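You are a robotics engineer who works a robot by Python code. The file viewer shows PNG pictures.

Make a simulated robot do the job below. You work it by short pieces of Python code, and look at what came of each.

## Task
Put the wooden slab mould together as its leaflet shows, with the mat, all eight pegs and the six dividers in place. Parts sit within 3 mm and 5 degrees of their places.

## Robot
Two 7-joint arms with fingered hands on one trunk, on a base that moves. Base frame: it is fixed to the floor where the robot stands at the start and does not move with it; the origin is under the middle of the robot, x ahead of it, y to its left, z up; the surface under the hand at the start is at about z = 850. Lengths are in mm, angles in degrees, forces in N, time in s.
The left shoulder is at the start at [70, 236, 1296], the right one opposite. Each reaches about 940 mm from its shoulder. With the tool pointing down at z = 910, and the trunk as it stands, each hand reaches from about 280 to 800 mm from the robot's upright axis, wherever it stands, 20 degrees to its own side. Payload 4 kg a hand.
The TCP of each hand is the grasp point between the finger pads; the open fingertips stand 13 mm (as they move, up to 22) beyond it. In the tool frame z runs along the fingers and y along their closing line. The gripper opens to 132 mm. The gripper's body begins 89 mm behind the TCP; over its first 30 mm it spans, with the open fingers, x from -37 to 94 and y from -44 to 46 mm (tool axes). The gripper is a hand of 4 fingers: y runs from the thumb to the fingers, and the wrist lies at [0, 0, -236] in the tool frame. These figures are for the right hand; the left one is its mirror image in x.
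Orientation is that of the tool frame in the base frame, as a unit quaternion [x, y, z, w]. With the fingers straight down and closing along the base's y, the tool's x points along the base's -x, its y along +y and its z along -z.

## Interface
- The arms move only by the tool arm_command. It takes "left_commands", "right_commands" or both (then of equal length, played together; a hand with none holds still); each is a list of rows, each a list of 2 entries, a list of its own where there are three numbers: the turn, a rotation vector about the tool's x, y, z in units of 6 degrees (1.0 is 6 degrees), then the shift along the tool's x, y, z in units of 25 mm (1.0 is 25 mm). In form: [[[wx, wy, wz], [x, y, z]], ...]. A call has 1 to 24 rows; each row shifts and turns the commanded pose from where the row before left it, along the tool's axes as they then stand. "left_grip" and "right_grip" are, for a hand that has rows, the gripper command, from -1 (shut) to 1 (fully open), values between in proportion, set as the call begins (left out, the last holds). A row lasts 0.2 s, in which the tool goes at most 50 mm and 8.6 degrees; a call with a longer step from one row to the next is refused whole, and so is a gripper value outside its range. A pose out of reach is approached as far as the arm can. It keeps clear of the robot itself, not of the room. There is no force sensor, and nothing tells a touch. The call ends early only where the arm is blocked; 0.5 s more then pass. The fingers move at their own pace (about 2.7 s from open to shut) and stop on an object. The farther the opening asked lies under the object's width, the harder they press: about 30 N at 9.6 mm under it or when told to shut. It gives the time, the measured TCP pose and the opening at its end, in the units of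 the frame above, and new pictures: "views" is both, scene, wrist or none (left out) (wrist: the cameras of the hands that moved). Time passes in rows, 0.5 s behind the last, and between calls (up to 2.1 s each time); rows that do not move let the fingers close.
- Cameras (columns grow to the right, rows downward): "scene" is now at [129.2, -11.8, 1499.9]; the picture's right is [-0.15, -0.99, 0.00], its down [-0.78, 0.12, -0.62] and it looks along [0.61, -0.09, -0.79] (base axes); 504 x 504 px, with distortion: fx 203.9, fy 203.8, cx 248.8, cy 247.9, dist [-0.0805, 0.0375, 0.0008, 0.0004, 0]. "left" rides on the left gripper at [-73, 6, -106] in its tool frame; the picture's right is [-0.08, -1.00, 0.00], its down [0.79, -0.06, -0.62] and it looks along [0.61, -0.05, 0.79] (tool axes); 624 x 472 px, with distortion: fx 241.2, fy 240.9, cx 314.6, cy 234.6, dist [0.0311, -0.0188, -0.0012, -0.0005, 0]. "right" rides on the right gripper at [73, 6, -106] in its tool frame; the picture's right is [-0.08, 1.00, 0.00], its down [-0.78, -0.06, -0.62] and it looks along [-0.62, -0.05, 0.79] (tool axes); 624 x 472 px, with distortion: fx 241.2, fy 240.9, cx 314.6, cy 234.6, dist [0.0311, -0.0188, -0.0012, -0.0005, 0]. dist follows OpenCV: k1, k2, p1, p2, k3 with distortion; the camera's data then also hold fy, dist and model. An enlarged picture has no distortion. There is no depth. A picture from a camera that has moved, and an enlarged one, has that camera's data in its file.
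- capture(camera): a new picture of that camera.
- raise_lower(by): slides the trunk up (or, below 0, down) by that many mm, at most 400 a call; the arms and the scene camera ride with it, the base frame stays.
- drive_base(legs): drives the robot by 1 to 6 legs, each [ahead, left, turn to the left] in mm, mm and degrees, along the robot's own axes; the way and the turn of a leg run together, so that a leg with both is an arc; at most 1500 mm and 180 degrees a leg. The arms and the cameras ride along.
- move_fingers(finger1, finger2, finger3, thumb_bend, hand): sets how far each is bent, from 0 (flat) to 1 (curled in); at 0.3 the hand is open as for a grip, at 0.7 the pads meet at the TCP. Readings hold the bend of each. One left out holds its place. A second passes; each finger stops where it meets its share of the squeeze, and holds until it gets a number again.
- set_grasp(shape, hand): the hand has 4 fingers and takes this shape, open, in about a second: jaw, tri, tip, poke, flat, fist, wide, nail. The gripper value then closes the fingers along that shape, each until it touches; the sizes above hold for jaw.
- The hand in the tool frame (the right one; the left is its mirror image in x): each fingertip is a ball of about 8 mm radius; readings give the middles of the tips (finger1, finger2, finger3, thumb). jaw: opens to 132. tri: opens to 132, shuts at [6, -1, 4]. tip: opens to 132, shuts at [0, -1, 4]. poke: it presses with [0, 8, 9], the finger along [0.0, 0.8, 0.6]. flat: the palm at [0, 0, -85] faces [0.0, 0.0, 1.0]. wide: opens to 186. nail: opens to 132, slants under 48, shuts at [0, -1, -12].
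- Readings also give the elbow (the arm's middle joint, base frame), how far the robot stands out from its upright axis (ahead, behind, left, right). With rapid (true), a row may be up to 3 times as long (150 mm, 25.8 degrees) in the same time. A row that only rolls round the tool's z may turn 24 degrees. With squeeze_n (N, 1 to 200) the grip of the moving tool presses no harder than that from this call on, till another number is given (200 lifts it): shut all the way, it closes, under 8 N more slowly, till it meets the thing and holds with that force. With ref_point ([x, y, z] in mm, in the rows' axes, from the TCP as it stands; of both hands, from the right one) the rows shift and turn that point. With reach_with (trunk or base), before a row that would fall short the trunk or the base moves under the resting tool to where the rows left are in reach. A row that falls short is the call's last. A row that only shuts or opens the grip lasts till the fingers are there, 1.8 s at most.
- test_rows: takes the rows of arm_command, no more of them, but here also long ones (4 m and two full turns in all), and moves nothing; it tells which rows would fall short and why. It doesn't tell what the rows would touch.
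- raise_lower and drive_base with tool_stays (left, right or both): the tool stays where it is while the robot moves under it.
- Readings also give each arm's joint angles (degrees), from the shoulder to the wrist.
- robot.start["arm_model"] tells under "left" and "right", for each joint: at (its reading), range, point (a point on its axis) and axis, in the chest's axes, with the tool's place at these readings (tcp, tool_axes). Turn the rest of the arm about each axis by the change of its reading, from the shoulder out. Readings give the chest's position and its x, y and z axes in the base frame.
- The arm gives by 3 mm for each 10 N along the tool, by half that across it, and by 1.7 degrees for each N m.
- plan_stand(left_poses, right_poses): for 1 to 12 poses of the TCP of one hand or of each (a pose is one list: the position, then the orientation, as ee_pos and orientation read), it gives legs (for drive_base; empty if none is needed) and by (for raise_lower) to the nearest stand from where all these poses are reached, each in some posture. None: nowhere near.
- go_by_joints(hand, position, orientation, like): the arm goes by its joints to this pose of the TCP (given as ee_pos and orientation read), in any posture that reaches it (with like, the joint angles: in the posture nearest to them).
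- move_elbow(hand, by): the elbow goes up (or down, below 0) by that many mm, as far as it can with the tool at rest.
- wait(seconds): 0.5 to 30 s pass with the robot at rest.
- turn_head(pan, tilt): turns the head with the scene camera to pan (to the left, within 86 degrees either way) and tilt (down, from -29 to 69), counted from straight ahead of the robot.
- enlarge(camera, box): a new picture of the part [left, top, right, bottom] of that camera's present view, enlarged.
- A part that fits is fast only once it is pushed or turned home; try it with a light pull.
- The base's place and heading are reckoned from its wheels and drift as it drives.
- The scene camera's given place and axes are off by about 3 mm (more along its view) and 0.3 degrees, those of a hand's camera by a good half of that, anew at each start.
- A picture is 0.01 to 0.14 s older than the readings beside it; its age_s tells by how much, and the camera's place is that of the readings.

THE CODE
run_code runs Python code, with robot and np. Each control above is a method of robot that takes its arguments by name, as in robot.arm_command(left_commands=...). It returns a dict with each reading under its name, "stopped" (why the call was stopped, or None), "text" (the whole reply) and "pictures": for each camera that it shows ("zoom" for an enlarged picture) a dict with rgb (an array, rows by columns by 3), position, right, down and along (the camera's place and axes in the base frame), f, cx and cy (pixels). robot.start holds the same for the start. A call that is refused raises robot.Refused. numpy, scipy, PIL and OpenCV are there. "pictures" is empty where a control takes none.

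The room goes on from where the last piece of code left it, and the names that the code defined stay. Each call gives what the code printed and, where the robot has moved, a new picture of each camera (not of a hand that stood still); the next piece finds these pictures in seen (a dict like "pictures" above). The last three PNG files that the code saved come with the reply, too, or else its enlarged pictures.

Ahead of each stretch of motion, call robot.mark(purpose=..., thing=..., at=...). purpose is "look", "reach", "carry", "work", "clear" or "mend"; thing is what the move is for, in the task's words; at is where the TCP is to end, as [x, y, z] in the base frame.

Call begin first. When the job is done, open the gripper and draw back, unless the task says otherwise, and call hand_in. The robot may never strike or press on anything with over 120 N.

Request:
begin()

```text
The code runs in /workdir/runs/start0.
t: 0.0
left_ee_pos: [384.6, 148.7, 1104.3]
left_orientation: [-0.001, 1.0, 0.0, -0.001]
left_gripper_width: 131.6
left_shape: jaw
left_bend: [0.3, 0.3, 0.3, 0.3]
left_fingertips: [[-23.2, 73.9, 5.2], [0.6, 74.3, 5.2], [23.5, 74.6, 5.0], [-0.6, -76.0, 4.5]]
left_joint angles: [122.0, 38.8, -100.5, 133.2, -80.0, 24.6, -85.6]
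left_elbow: [320.7, 428.2, 1443.1]
right_ee_pos: [487.2, -276.3, 1143.7]
right_orientation: [0.001, 1.0, 0.0, -0.001]
right_gripper_width: 131.9
right_shape: jaw
right_bend: [0.3, 0.3, 0.3, 0.3]
right_fingertips: [[22.4, 74.2, 5.4], [-0.7, 73.8, 5.3], [-22.5, 74.9, 5.3], [-0.6, -74.2, 3.4]]
right_joint angles: [-28.7, 144.4, 32.8, 113.7, -59.6, 36.9, 63.6]
right_elbow: [231.7, -424.9, 1540.8]
trunk travel left (down, up): [-775.0, 165.0]
robot x, y, heading: [-0.1, 0.8, 0.1]
stands out: [540.0, 288.0, 500.0, 506.0]
chest position: [4.0, -0.3, 1294.8]
chest axes: [[1.0, 0.0, -0.0031], [0.0, 1.0, 0.0002], [0.0031, -0.0002, 1.0]]
head pan, tilt: [-8.7, 51.6]
at 0 s; pictures: scene, right, left
```

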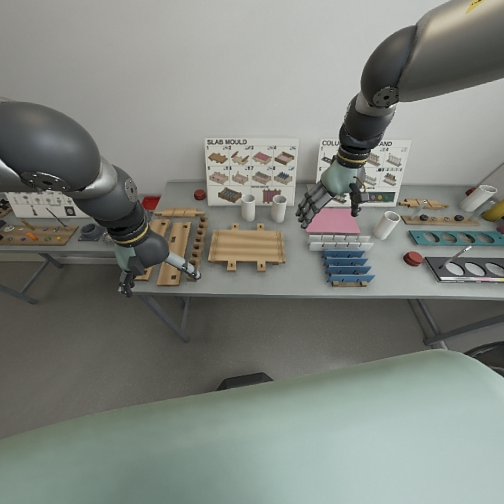

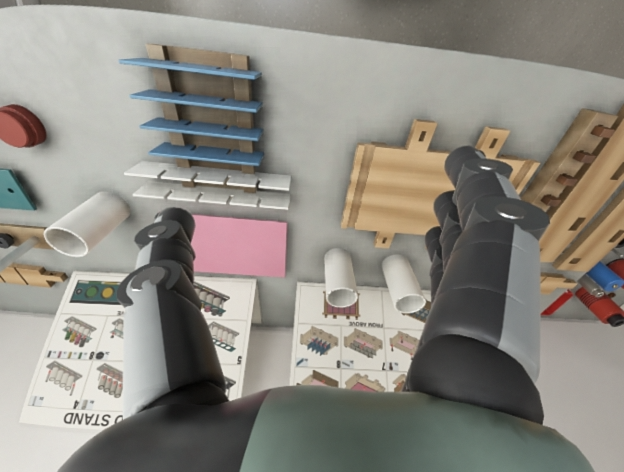

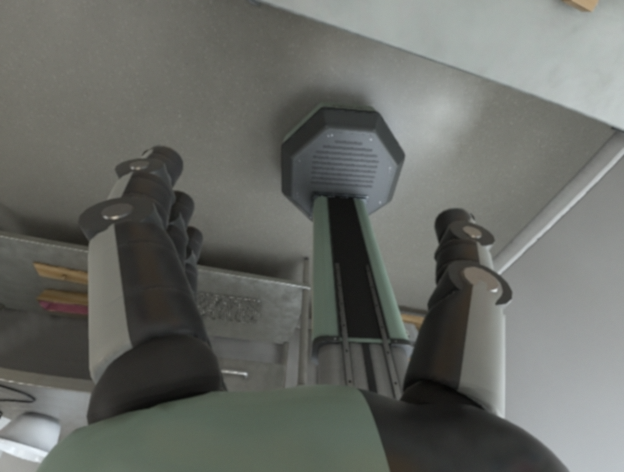

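```python
from PIL import Image
import json
print({k:(v if k!='pictures' else list(v.keys())) for k,v in robot.start.items() if k!='text'})
def save(p,name):
    Image.fromarray(np.asarray(p['rgb']).astype('uint8')).save(name)
r=robot.enlarge(camera='scene',box=[200,130,304,210])
z=r['pictures']['zoom']; print({k:v for k,v in z.items() if k!='rgb'}, z['rgb'].shape)
save(z,'leaf.png')
r=robot.enlarge(camera='scene',box=[120,190,300,300]); save(r['pictures']['zoom'],'a.png')
r=robot.enlarge(camera='scene',box=[280,190,400,300]); save(r['pictures']['zoom'],'b.png')
```

```text
{'stopped': None, 't': 0.0, 'left_ee_pos': [384.6, 148.7, 1104.3], 'left_orientation': [-0.001, 1.0, 0.0, -0.001], 'left_gripper_width': 131.6, 'left_shape': 'jaw', 'left_bend': [0.3, 0.3, 0.3, 0.3], 'left_fingertips': [[-23.2, 73.9, 5.2], [0.6, 74.3, 5.2], [23.5, 74.6, 5.0], [-0.6, -76.0, 4.5]], 'left_joint angles': [122.0, 38.8, -100.5, 133.2, -80.0, 24.6, -85.6], 'left_elbow': [320.7, 428.2, 1443.1], 'right_ee_pos': [487.2, -276.3, 1143.7], 'right_orientation': [0.001, 1.0, 0.0, -0.001], 'right_gripper_width': 131.9, 'right_shape': 'jaw', 'right_bend': [0.3, 0.3, 0.3, 0.3], 'right_fingertips': [[22.4, 74.2, 5.4], [-0.7, 73.8, 5.3], [-22.5, 74.9, 5.3], [-0.6, -74.2, 3.4]], 'right_joint angles': [-28.7, 144.4, 32.8, 113.7, -59.6, 36.9, 63.6], 'right_elbow': [231.7, -424.9, 1540.8], 'trunk travel left (down, up)': [-775.0, 165.0], 'robot x, y, heading': [-0.1, 0.8, 0.1], 'stands out': [540.0, 288.0, 500.0, 506.0], 'chest position': [4.0, -0.3, 1294.8], 'chest axes': [[1.0, 0.0, -0.0031], [0.0, 1.0, 0.0002], [0.0031, -0.0002, 1.0]], 'head pan, tilt': [-8.7, 51.6], 'pictures': ['scene', 'right', 'left'], 'arm_model': {'left': {'at': [121.95, 38.77, -100.45, 133.23, -80.03, 24.62, -85.59], 'range': [[-66.0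, 170.0], [-23.0, 147.0], [-147.0, 147.0], [2.0, 144.0], [-84.0, 84.0], [-115.0, 115.0], [-172.0, 172.0]], 'point': [[66.0, 162.6, 0.4], [66.0, 235.8, 0.4], [134.8, 301.1, 43.6], [314.7, 429.3, 149.9], [342.6, 150.5, 119.1], [375.5, 148.0, 47.9], [375.8, 147.9, -7.1]], 'axis': [[0.0, -1.0, 0.0002], [-0.5319, 0.0002, 0.8468], [-0.6602, -0.6263, -0.4145], [0.4269, 0.1412, -0.8932], [-0.9043, 0.0687, -0.4213], [0.0758, 0.9971, -0.0001], [-0.0052, 0.0005, 1.0]], 'slides': [False, False, False, False, False, False, False], 'tcp': [376.8, 147.8, -188.4], 'tool_axes': [[-1.0, -0.0012, -0.0052], [-0.0012, 1.0, -0.0005], [0.0052, -0.0005, -1.0]]}, 'right': {'at': [-28.67, 144.43, 32.82, 113.72, -59.6, 36.94, 63.63], 'range': [[-66.0, 170.0], [-23.0, 147.0], [-147.0, 147.0], [2.0, 144.0], [-84.0, 84.0], [-115.0, 115.0], [-172.0, 172.0]], 'point': [[66.0, -162.0, 0.5], [66.0, -235.2, 0.5], [106.4, -295.8, 75.1], [228.6, -423.4, 245.0], [435.3, -255.9, 151.7], [477.9, -276.9, 89.2], [478.2, -276.9, 34.2]], 'axis': [[0.0, -1.0, 0.0002], [-0.8789, 0.0001, 0.477], [0.388, -0.5815, 0.7151], [-0.2432, 0.6838, 0.688], [0.7128, -0.355, 0.6048], [0.4443, 0.8959, 0.0022], [0.0052, -0.0002, -1.0]], 'slides': [False, False, False, False, False, False, False], 'tcp': [479.1, -276.9, -147.2], 'tool_axes': [[-1.0, 0.0002, -0.0052], [0.0002, 1.0, -0.0002], [0.0052, -0.0002, -1.0]]}}}
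{'position': array([ 129.2,  -11.8, 1499.9]), 'right': array([-1.520e-01, -9.884e-01,  2.000e-04]), 'down': array([-0.7769,  0.1193, -0.6182]), 'along': array([ 0.611 , -0.0942, -0.786 ]), 'f': 959.8, 'cx': 236.5, 'cy': 627.3, 'age_s': 0.024} (504, 504, 3)
at 0 s; pictures: leaf.png, a.png, b.png
```

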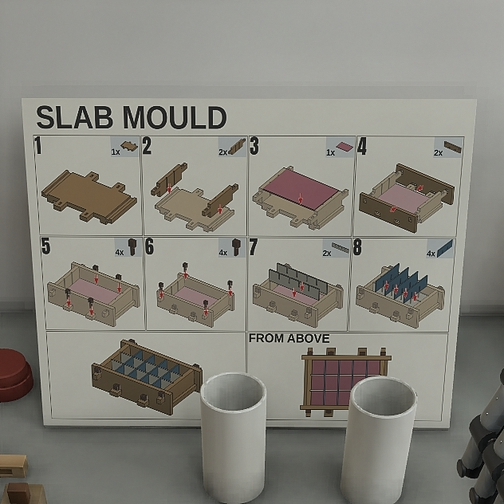

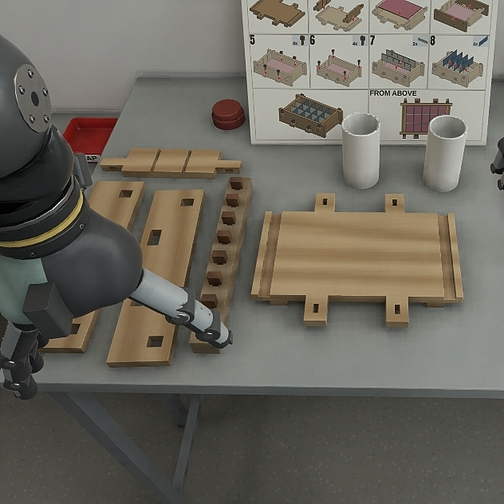

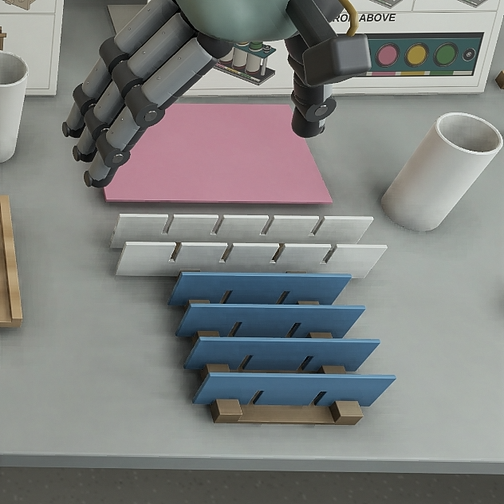

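```python
def zoom(cam,box,name=None):
    r=robot.enlarge(camera=cam,box=[float(b) for b in box]); z=r['pictures']['zoom']
    if name: save(z,name)
    return z
def mosaic(zs,name,cols=2,scale=1.0):
    ims=[Image.fromarray(np.asarray(z['rgb'] if isinstance(z,dict) else z).astype('uint8')) for z in zs]
    if scale!=1: ims=[i.resize((int(i.width*scale),int(i.height*scale)),Image.LANCZOS) for i in ims]
    w=max(i.width for i in ims);h=max(i.height for i in ims)
    rows=(len(ims)+cols-1)//cols
    M=Image.new('RGB',(w*cols,h*rows))
    for k,i in enumerate(ims): M.paste(i,((k%cols)*w,(k//cols)*h))
    M.save(name)
zs=[zoom('scene',b) for b in ([206,146,230,170],[228,146,252,170],[250,146,274,170],[272,146,296,170])]
mosaic(zs,'l1.png')
zs=[zoom('scene',b) for b in ([207,164,231,188],[228,164,252,188],[250,164,274,188],[272,164,296,188])]
mosaic(zs,'l2.png')
zs=[zoom('scene',b) for b in ([215,181,245,211],[255,181,285,211])]
mosaic(zs,'l3.png')
```

```text
at 0 s; pictures: l1.png, l2.png, l3.png
```

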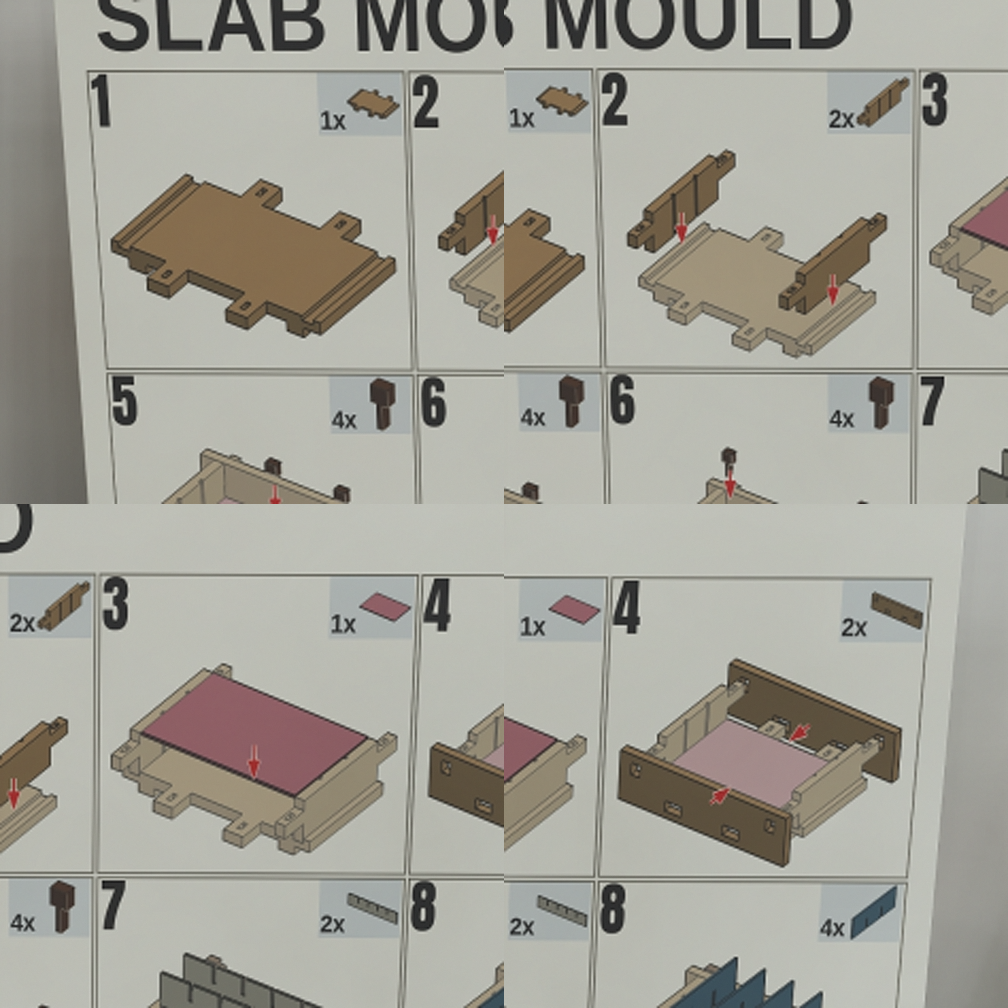

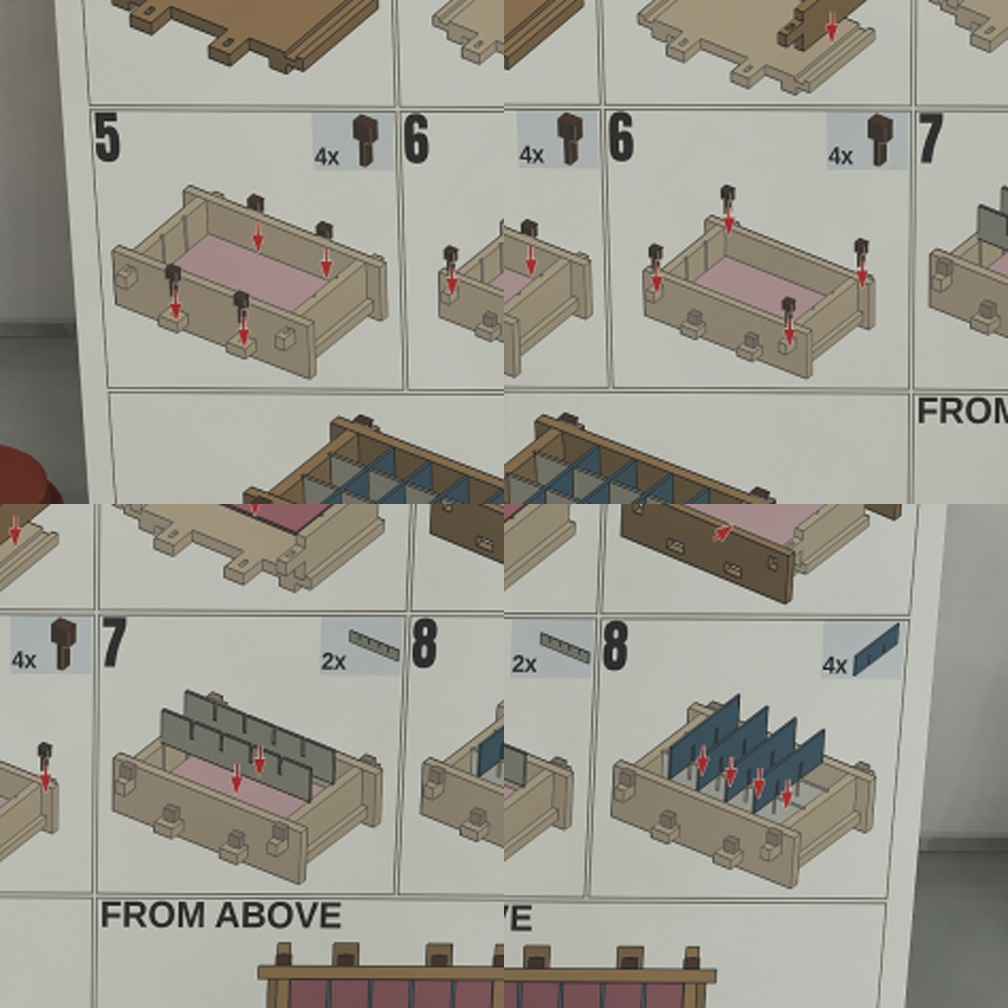

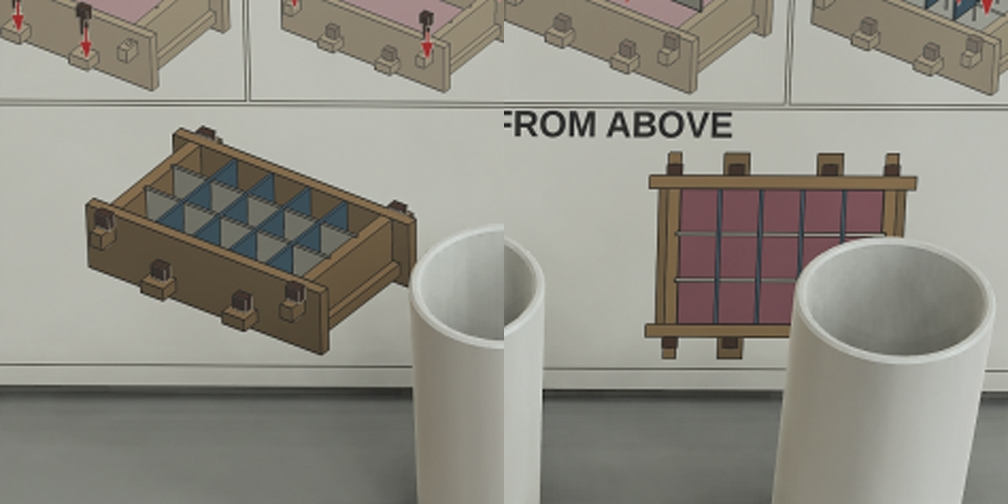

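```python
z1=zoom('scene',[202,212,292,282],'a.png')
z2=zoom('scene',[140,200,220,295],'b.png')
z3=zoom('scene',[90,200,180,300],'c.png')
for z in (z1,z2,z3): print(z['f'],z['cx'],z['cy'])
```

```text
1134.1 262.3 256.9
1055.8 615.5 254.5
987.5 820.4 242.0
at 0 s; pictures: a.png, b.png, c.png
```

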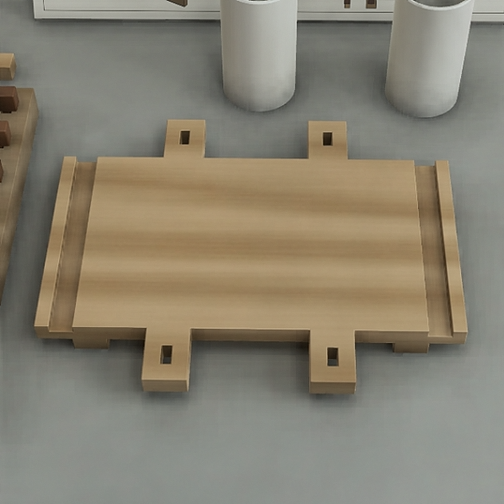

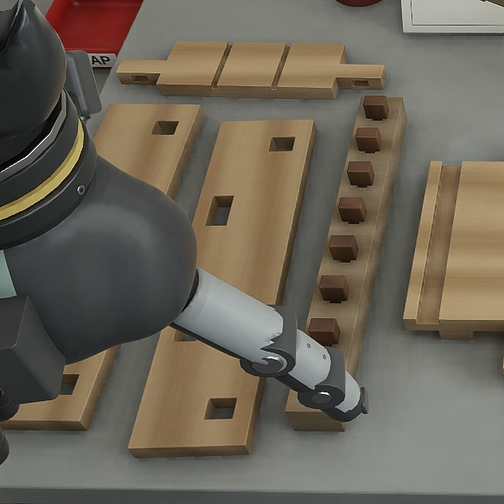

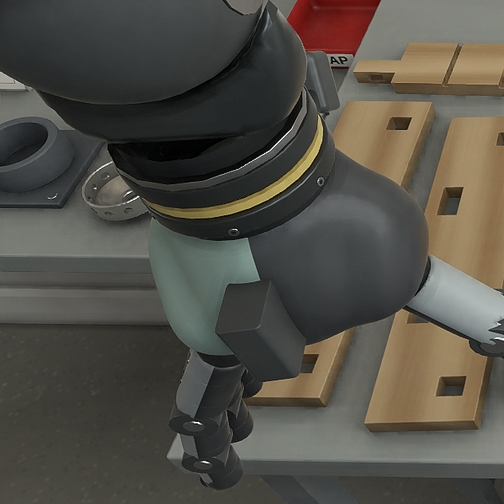

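```python
z4=zoom('scene',[385,175,504,295],'a.png')
z5=zoom('scene',[398,188,452,228],'b.png')
z6=zoom('scene',[0,170,130,270],'c.png')
```

```text
at 0 s; pictures: a.png, b.png, c.png
```

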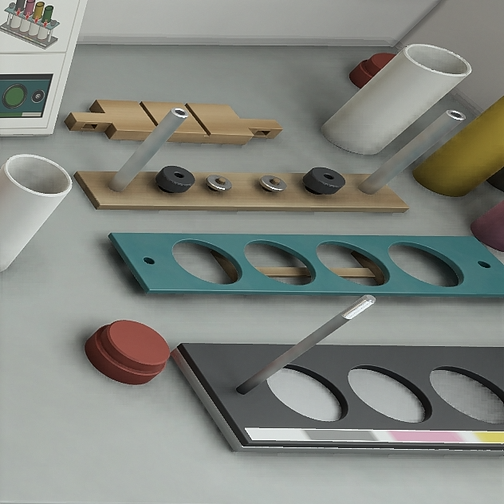

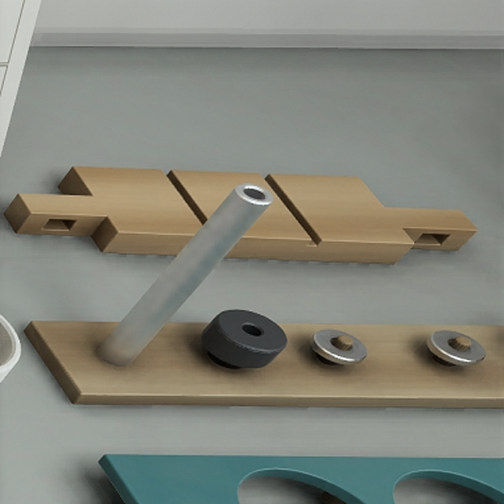

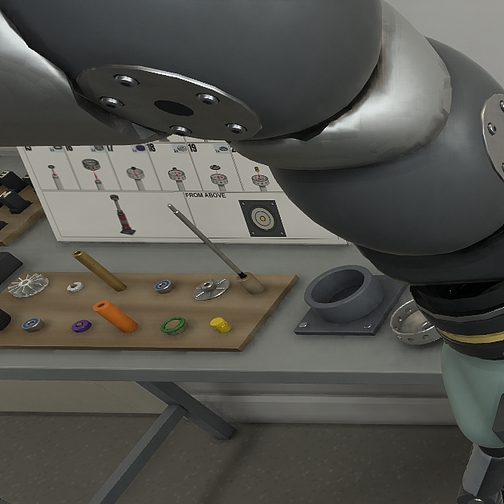

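```python
import cv2
from PIL import ImageDraw
from scipy.spatial.transform import Rotation as R
np.set_printoptions(precision=2,suppress=True,linewidth=160)
def camaxes(p):
    M=np.array([p['right'],p['down'],p['along']],float).T
    U,S,Vt=np.linalg.svd(M); return U@Vt
def Kd(p):
    K=np.array([[p['f'],0,p['cx']],[0,p.get('fy',p['f']),p['cy']],[0,0,1]],float)
    d=np.array(p.get('dist',[0,0,0,0,0]),float)
    return K,d
def ray(p,uv):
    K,d=Kd(p)
    n=cv2.undistortPointsIter(np.array(uv,float).reshape(-1,1,2),K,d,None,None,(3,50,1e-9)).reshape(-1,2)
    v=np.c_[n,np.ones(len(n))]@camaxes(p).T
    return v/np.linalg.norm(v,axis=1)[:,None]
def bp(p,uv,z):
    v=ray(p,uv); o=np.array(p['position'],float)
    t=(np.asarray(z,float)-o[2])/v[:,2]
    out=o+v*t[:,None]
    return out[0] if np.ndim(uv)==1 else out
def proj(p,P):
    P2=np.array(P,float).reshape(-1,3)
    c=(P2-np.array(p['position'],float))@camaxes(p)
    K,d=Kd(p)
    x=c[:,0]/c[:,2];y=c[:,1]/c[:,2];r2=x*x+y*y
    k=1+d[0]*r2+d[1]*r2**2+d[4]*r2**3
    xd=x*k+2*d[2]*x*y+d[3]*(r2+2*x*x); yd=y*k+d[2]*(r2+2*y*y)+2*d[3]*x*y
    out=np.c_[K[0,0]*xd+K[0,2],K[1,1]*yd+K[1,2]]
    out[c[:,2]<=0]=-1e4
    return out[0] if np.ndim(P)==1 else out
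def ortho(p,z,xr,yr,s=2.0,name=None,step=20):
    # picture up = +x, left = +y
    H=int((xr[1]-xr[0])*s);W=int((yr[1]-yr[0])*s)
    X,Y=np.meshgrid(xr[1]-np.arange(H)/s,yr[1]-np.arange(W)/s,indexing='ij')
    uv=proj(p,np.c_[X.ravel(),Y.ravel(),np.full(X.size,z)]).astype('float32').reshape(H,W,2)
    im=cv2.remap(np.asarray(p['rgb']).astype('uint8'),uv[...,0],uv[...,1],cv2.INTER_CUBIC)
    I=Image.fromarray(im); D=ImageDraw.Draw(I)
    if step:
      for x in range(int(np.ceil(xr[0]/step)*step),int(xr[1]),step):
        v=(xr[1]-x)*s; D.line([(0,v),(8,v)],fill=(255,255,0)); D.text((10,v-5),str(x),fill=(255,255,0))
      for y in range(int(np.ceil(yr[0]/step)*step),int(yr[1]),step):
        u=(yr[1]-y)*s; D.line([(u,0),(u,8)],fill=(255,255,0)); D.text((u-10,10),str(y),fill=(255,255,0))
    if name: I.save(name)
    return np.array(I)
S0=robot.start['pictures']
print({k:v for k,v in S0['scene'].items() if k!='rgb'})
print({k:v for k,v in S0['right'].items() if k!='rgb'})
ortho(S0['scene'],850,(400,1000),(-1200,500),0.8,'a.png',50)
ortho(S0['right'],850,(400,1000),(-700,500),1.0,'b.png',50);
```

```text
{'position': array([ 129.2,  -11.8, 1499.9]), 'right': array([-0.15, -0.99,  0.  ]), 'down': array([-0.78,  0.12, -0.62]), 'along': array([ 0.61, -0.09, -0.79]), 'f': 203.9, 'cx': 248.8, 'cy': 247.9, 'fy': 203.8, 'dist': array([-0.08,  0.04,  0.  ,  0.  ,  0.  ]), 'model': 'radial', 'age_s': 0.024}
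{'position': array([ 413.5, -271.2, 1250.9]), 'right': array([0.08, 1.  , 0.  ]), 'down': array([ 0.79, -0.06,  0.62]), 'along': array([ 0.61, -0.05, -0.79]), 'f': 241.2, 'cx': 314.6, 'cy': 234.6, 'fy': 240.9, 'dist': array([ 0.03, -0.02, -0.  , -0.  ,  0.  ]), 'model': 'radial', 'age_s': 0.04}
at 0 s; pictures: a.png, b.png
```

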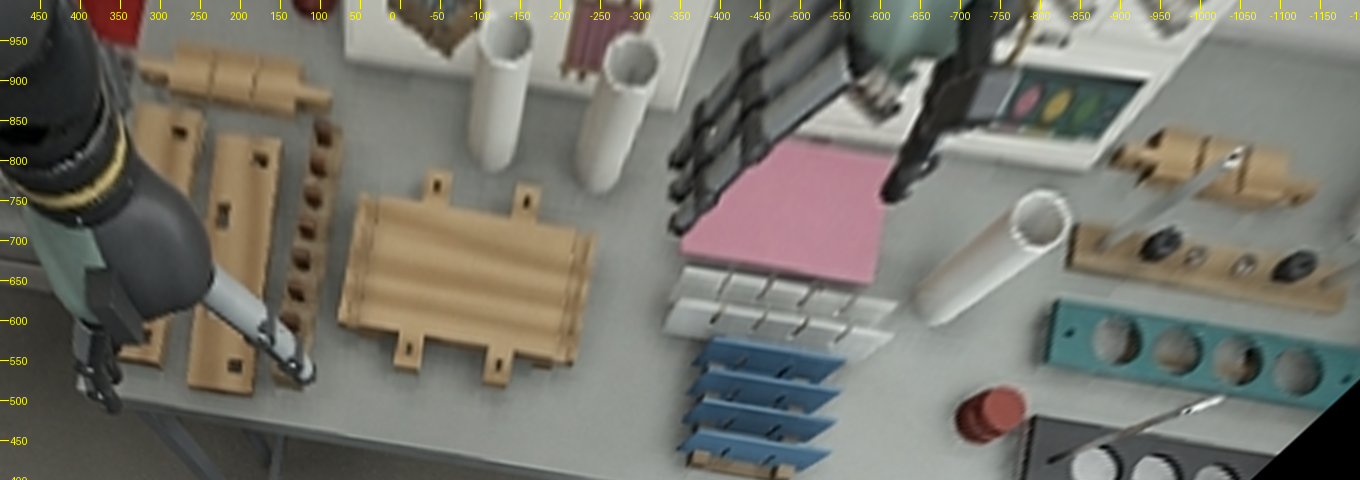

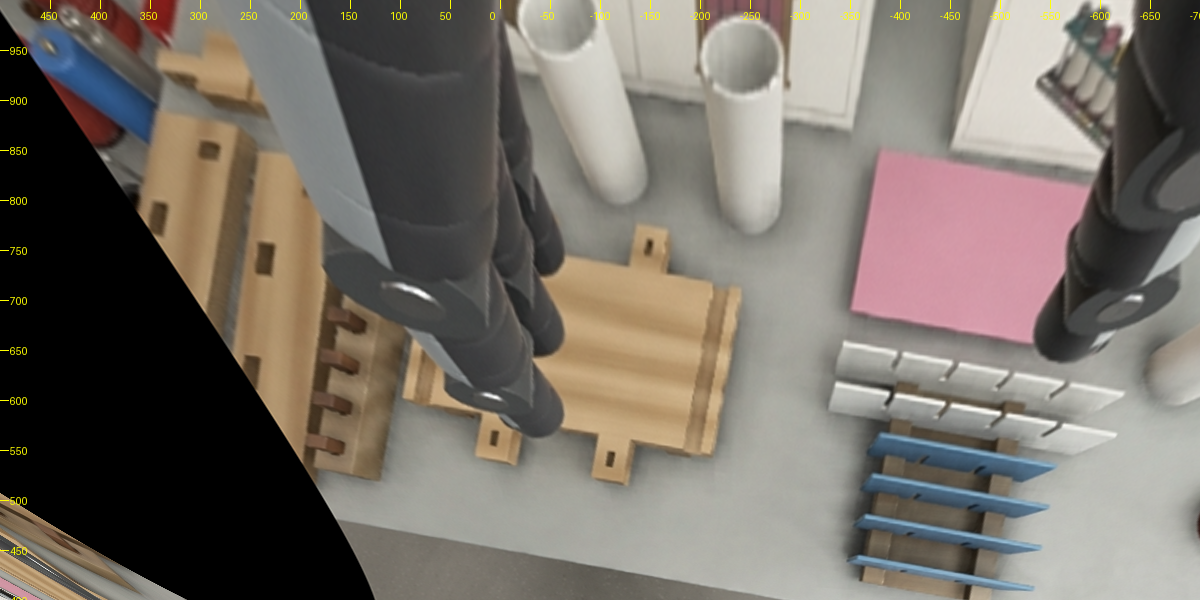

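```python
import time
t0=time.time()
z=zoom('right',[335,110,475,255],'a.png'); print(z['rgb'].shape,z['f'],z['cx'],z['cy'], time.time()-t0)
z=zoom('right',[110,30,310,290],'b.png'); print(z['rgb'].shape,z['f'])
z=zoom('right',[500,90,624,300],'c.png'); print(z['rgb'].shape,z['f'])
np.set_printoptions(precision=4); print(z['right'],S0['right']['right'],S0['right']['dist']); np.set_printoptions(precision=2)
```

```text
(471, 624, 3) 788.8 18.8 404.2 0.8772091865539551
(471, 624, 3) 440.5
(471, 624, 3) 534.1
[0.0789 0.9969 0.001 ] [0.0789 0.9969 0.001 ] [ 0.0311 -0.0188 -0.0012 -0.0005  0.    ]
at 0 s; pictures: a.png, b.png, c.png
```

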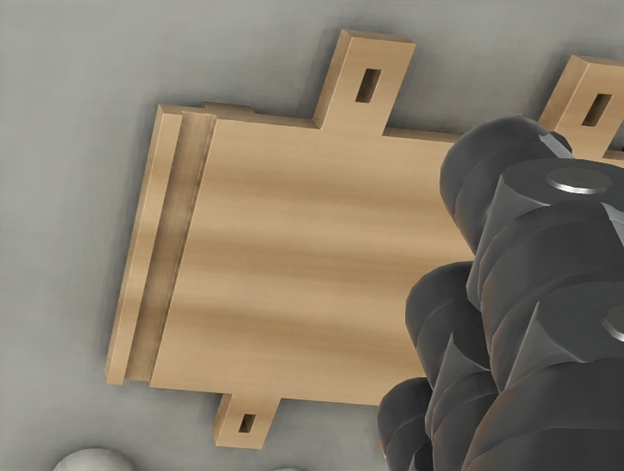

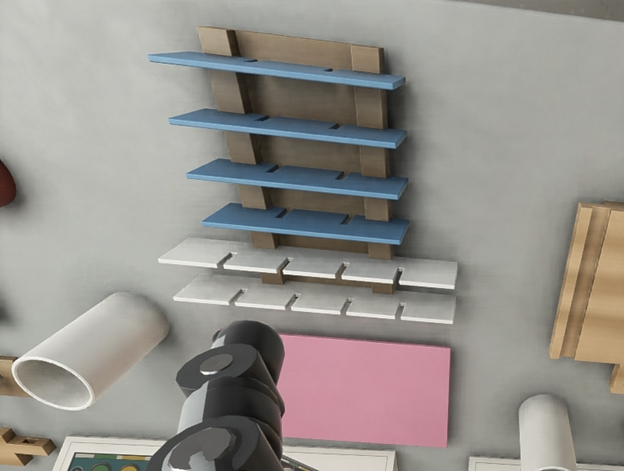

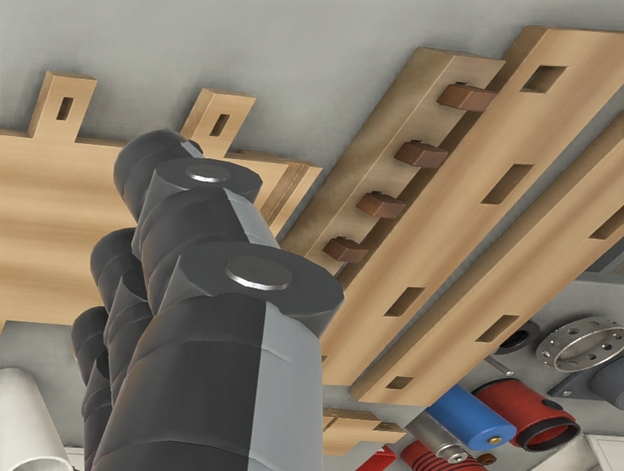

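```python
import pickle,os
os.makedirs('store',exist_ok=True)
SIZE={'scene':(504,504),'left':(624,472),'right':(624,472)}
def hires(cam,box,mag=6.0):
    """stitch enlargements of the box (raw pixel coords) into one pinhole picture"""
    W,H=SIZE[cam]; tw,th=W/mag,H/mag
    l,t,r,b=[float(v) for v in box]
    l=max(l,0);t=max(t,0);r=min(r,W);b=min(b,H)
    nx=max(1,int(np.ceil((r-l-tw)/(tw*0.9)-1e-6))+1); ny=max(1,int(np.ceil((b-t-th)/(th*0.9)-1e-6))+1)
    xs=np.linspace(l,r-tw,nx) if nx>1 else [min(max((l+r-tw)/2,0),W-tw)]
    ys=np.linspace(t,b-th,ny) if ny>1 else [min(max((t+b-th)/2,0),H-th)]
    tiles=[zoom(cam,[x,y,x+tw,y+th]) for y in ys for x in xs]
    if len(tiles)==1: return tiles[0]
    f=float(np.mean([z['f'] for z in tiles]))
    ex=np.array([[(-z['cx'])/z['f'],(-z['cy'])/z['f'],(z['rgb'].shape[1]-1-z['cx'])/z['f'],(z['rgb'].shape[0]-1-z['cy'])/z['f']] for z in tiles])
    x0,y0=ex[:,0].min(),ex[:,1].min(); x1,y1=ex[:,2].max(),ex[:,3].max()
    Wo,Ho=int((x1-x0)*f),int((y1-y0)*f); cx,cy=-x0*f,-y0*f
    acc=np.zeros((Ho,Wo,3),'float32');wt=np.zeros((Ho,Wo),'float32')
    for z in tiles:
        s=f/z['f']; M=np.array([[s,0,cx-s*z['cx']],[0,s,cy-s*z['cy']]])
        h,w=z['rgb'].shape[:2]
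        wy=np.minimum(np.arange(h),np.arange(h)[::-1]);wx=np.minimum(np.arange(w),np.arange(w)[::-1])
        m=(np.clip(np.minimum.outer(wy,wx)-1,0,25)/25.).astype('float32')
        im=cv2.warpAffine(np.asarray(z['rgb']).astype('float32'),M,(Wo,Ho),flags=cv2.INTER_CUBIC,borderMode=cv2.BORDER_REPLICATE)
        mm=cv2.warpAffine(m,M,(Wo,Ho)); acc+=im*mm[...,None];wt+=mm
    out=dict(tiles[0]); out.update(rgb=np.clip(acc/np.maximum(wt,1e-6)[...,None],0,255).astype('uint8'),f=f,cx=cx,cy=cy)
    return out
def crop(p,box,s=1.0):
    l,t,r,b=[int(round(v)) for v in box]
    M=np.array([[s,0,-l*s],[0,s,-t*s]],float)
    im=cv2.warpAffine(np.asarray(p['rgb']).astype('uint8'),M,(int((r-l)*s),int((b-t)*s)),flags=cv2.INTER_CUBIC)
    q=dict(p); q.update(rgb=im,f=p['f']*s,cx=(p['cx']-l)*s,cy=(p['cy']-t)*s)
    if 'fy' in p: q['fy']=p['fy']*s
    return q
def around(p,P,half=60,s=4):
    u,v=proj(p,np.array(P,float)); return crop(p,[u-half,v-half,u+half,v+half],s)
def tri(obs):
    A=np.zeros((3,3));b=np.zeros(3);L=[]
    for p,uv in obs:
        v=ray(p,uv)[0];o=np.array(p['position'],float);M=np.eye(3)-np.outer(v,v);A+=M;b+=M@o;L.append((M,o))
    X=np.linalg.solve(A,b); return X,[round(float(np.linalg.norm(M@(X-o))),2) for M,o in L]
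HS0=hires('scene',[130,170,460,300]); HR0=hires('right',[100,30,624,320])
pickle.dump((S0,HS0,HR0),open('store/s0.pkl','wb'))
print(HS0['rgb'].shape,HR0['rgb'].shape)
save(HS0,'a.png'); save(crop(HR0,[1300,200,3100,1600],0.8),'b.png')
```

```text
(792, 1976, 3) (1796, 3192, 3)
at 0 s; pictures: a.png, b.png
```

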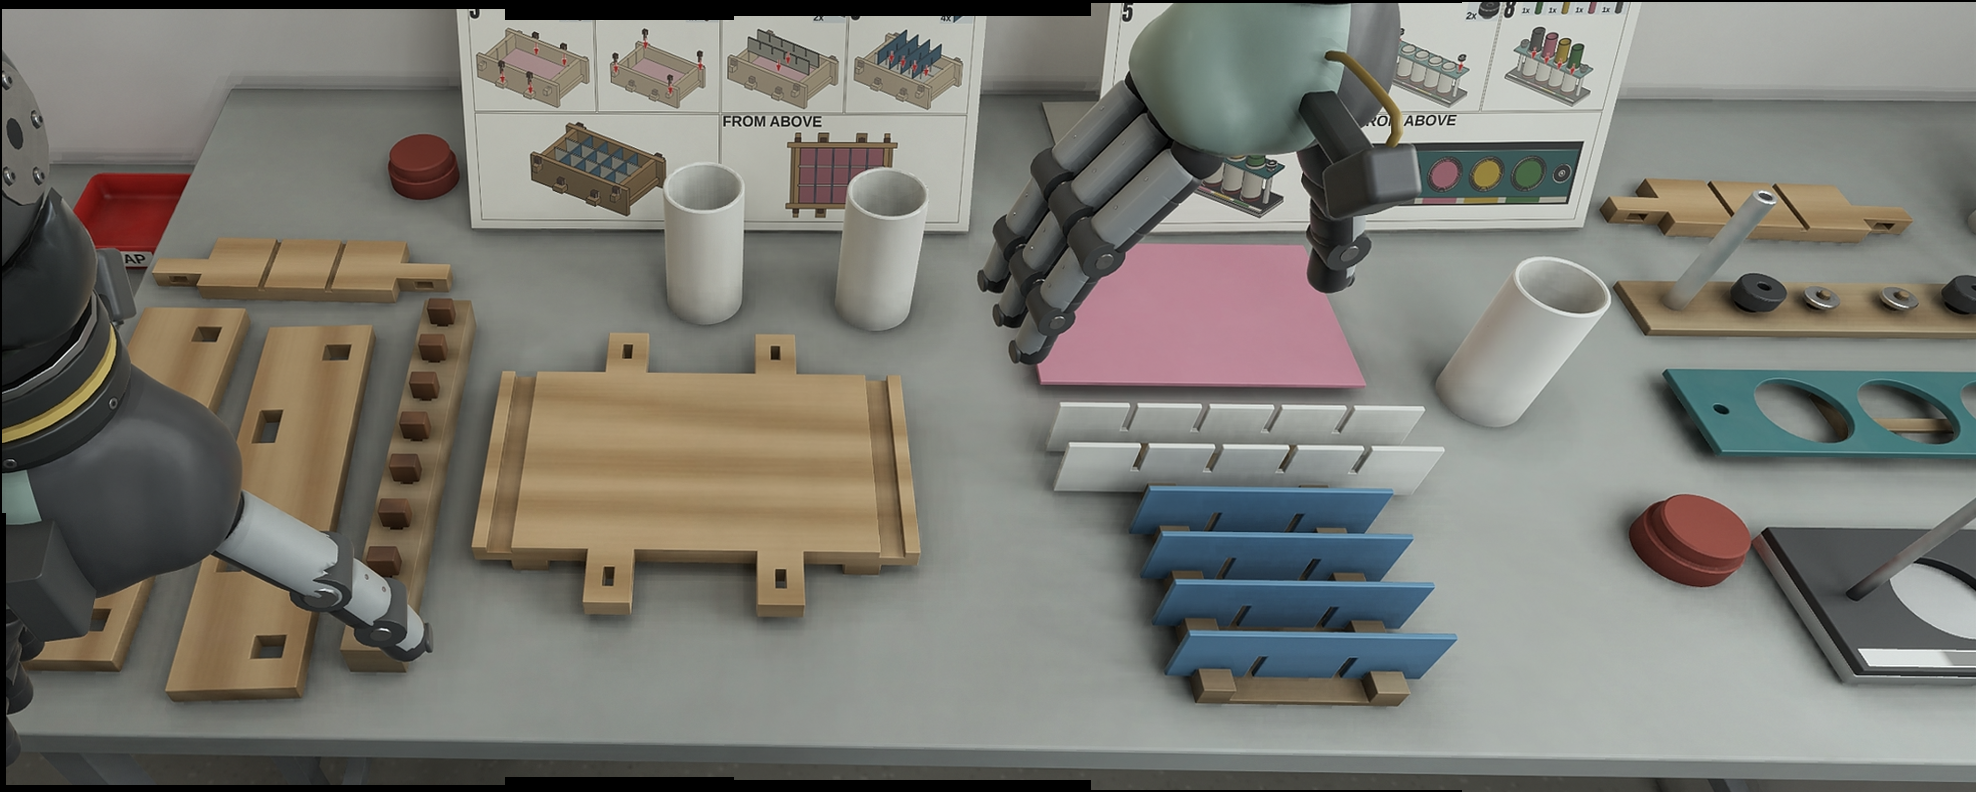

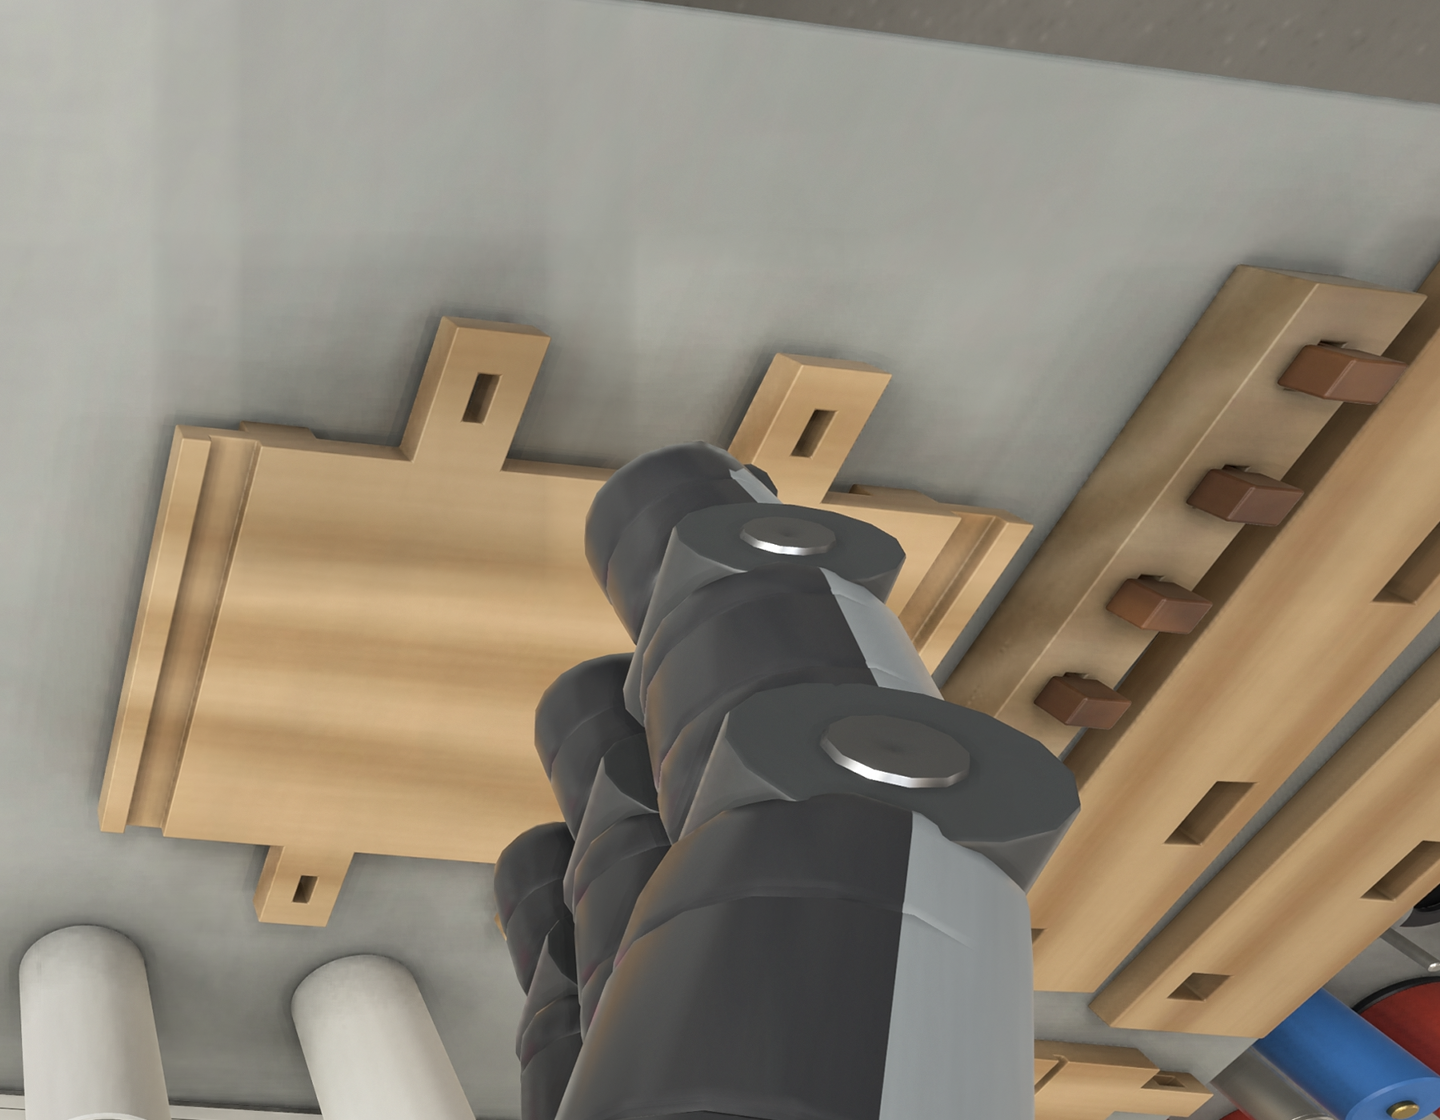

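```python
C=crop(HR0,[1300,200,3100,1600],0.8)
pairs={'NR':((919,553),(181,437)),'FR':((901,376),(106,831)),'NL':((472,548),(1033,524)),
'tNRl':((757,604),(550,336)),'tNRr':((804,605),(455,327)),'tNLl':((583,602),(891,374)),'tNLr':((631,603),(803,366)),
'tFRl':((756,335),(327,926)),'tFRr':((795,335),(261,921)),
'tNRr_bot':((803,616),(443,317)),'foot_r':((879,574),(242,422)),
'rack_nl':((342,650),(1426,295)),'rack_nr_bot':((405,671),(1240,265)),
'side2_fr':((250,309),(1110,1026)),'side2_hole':((197,327),(1203,1000))}
for k,(a,b) in pairs.items(): print(k,*tri([(HS0,a),(C,b)]))
save(crop(HS0,[130,220,530,480],3),'a.png')
save(crop(HS0,[440,310,960,640],2.5),'b.png')
save(crop(HS0,[1570,150,1950,300],3.5),'c.png')
```

```text
NR [ 539.74 -213.24  865.84] [2.34, 2.34]
FR [ 691.91 -239.73  872.78] [4.39, 4.39]
NL [587.44  74.88 871.44] [4.85, 4.85]
tNRl [ 515.81 -101.04  869.76] [2.99, 2.99]
tNRr [ 511.32 -130.33  868.31] [2.91, 2.91]
tNLl [534.18   7.13 871.43] [4.03, 4.03]
tNLr [528.73 -22.37 872.47] [4.54, 4.54]
tFRl [ 751.47 -143.45  871.55] [4.88, 4.88]
tFRr [ 746.44 -172.4   871.75] [4.62, 4.62]
tNRr_bot [ 511.02 -130.24  855.97] [3.18, 3.18]
foot_r [ 542.96 -189.32  843.11] [3.29, 3.29]
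rack_nl [521.83 155.3  873.82] [4.94, 4.94]
rack_nr_bot [516.96 122.81 845.88] [4.25, 4.25]
side2_fr [850.54 239.84 863.23] [6.85, 6.85]
side2_hole [841.   280.57 858.78] [6.69, 6.69]
at 0 s; pictures: a.png, b.png, c.png
```

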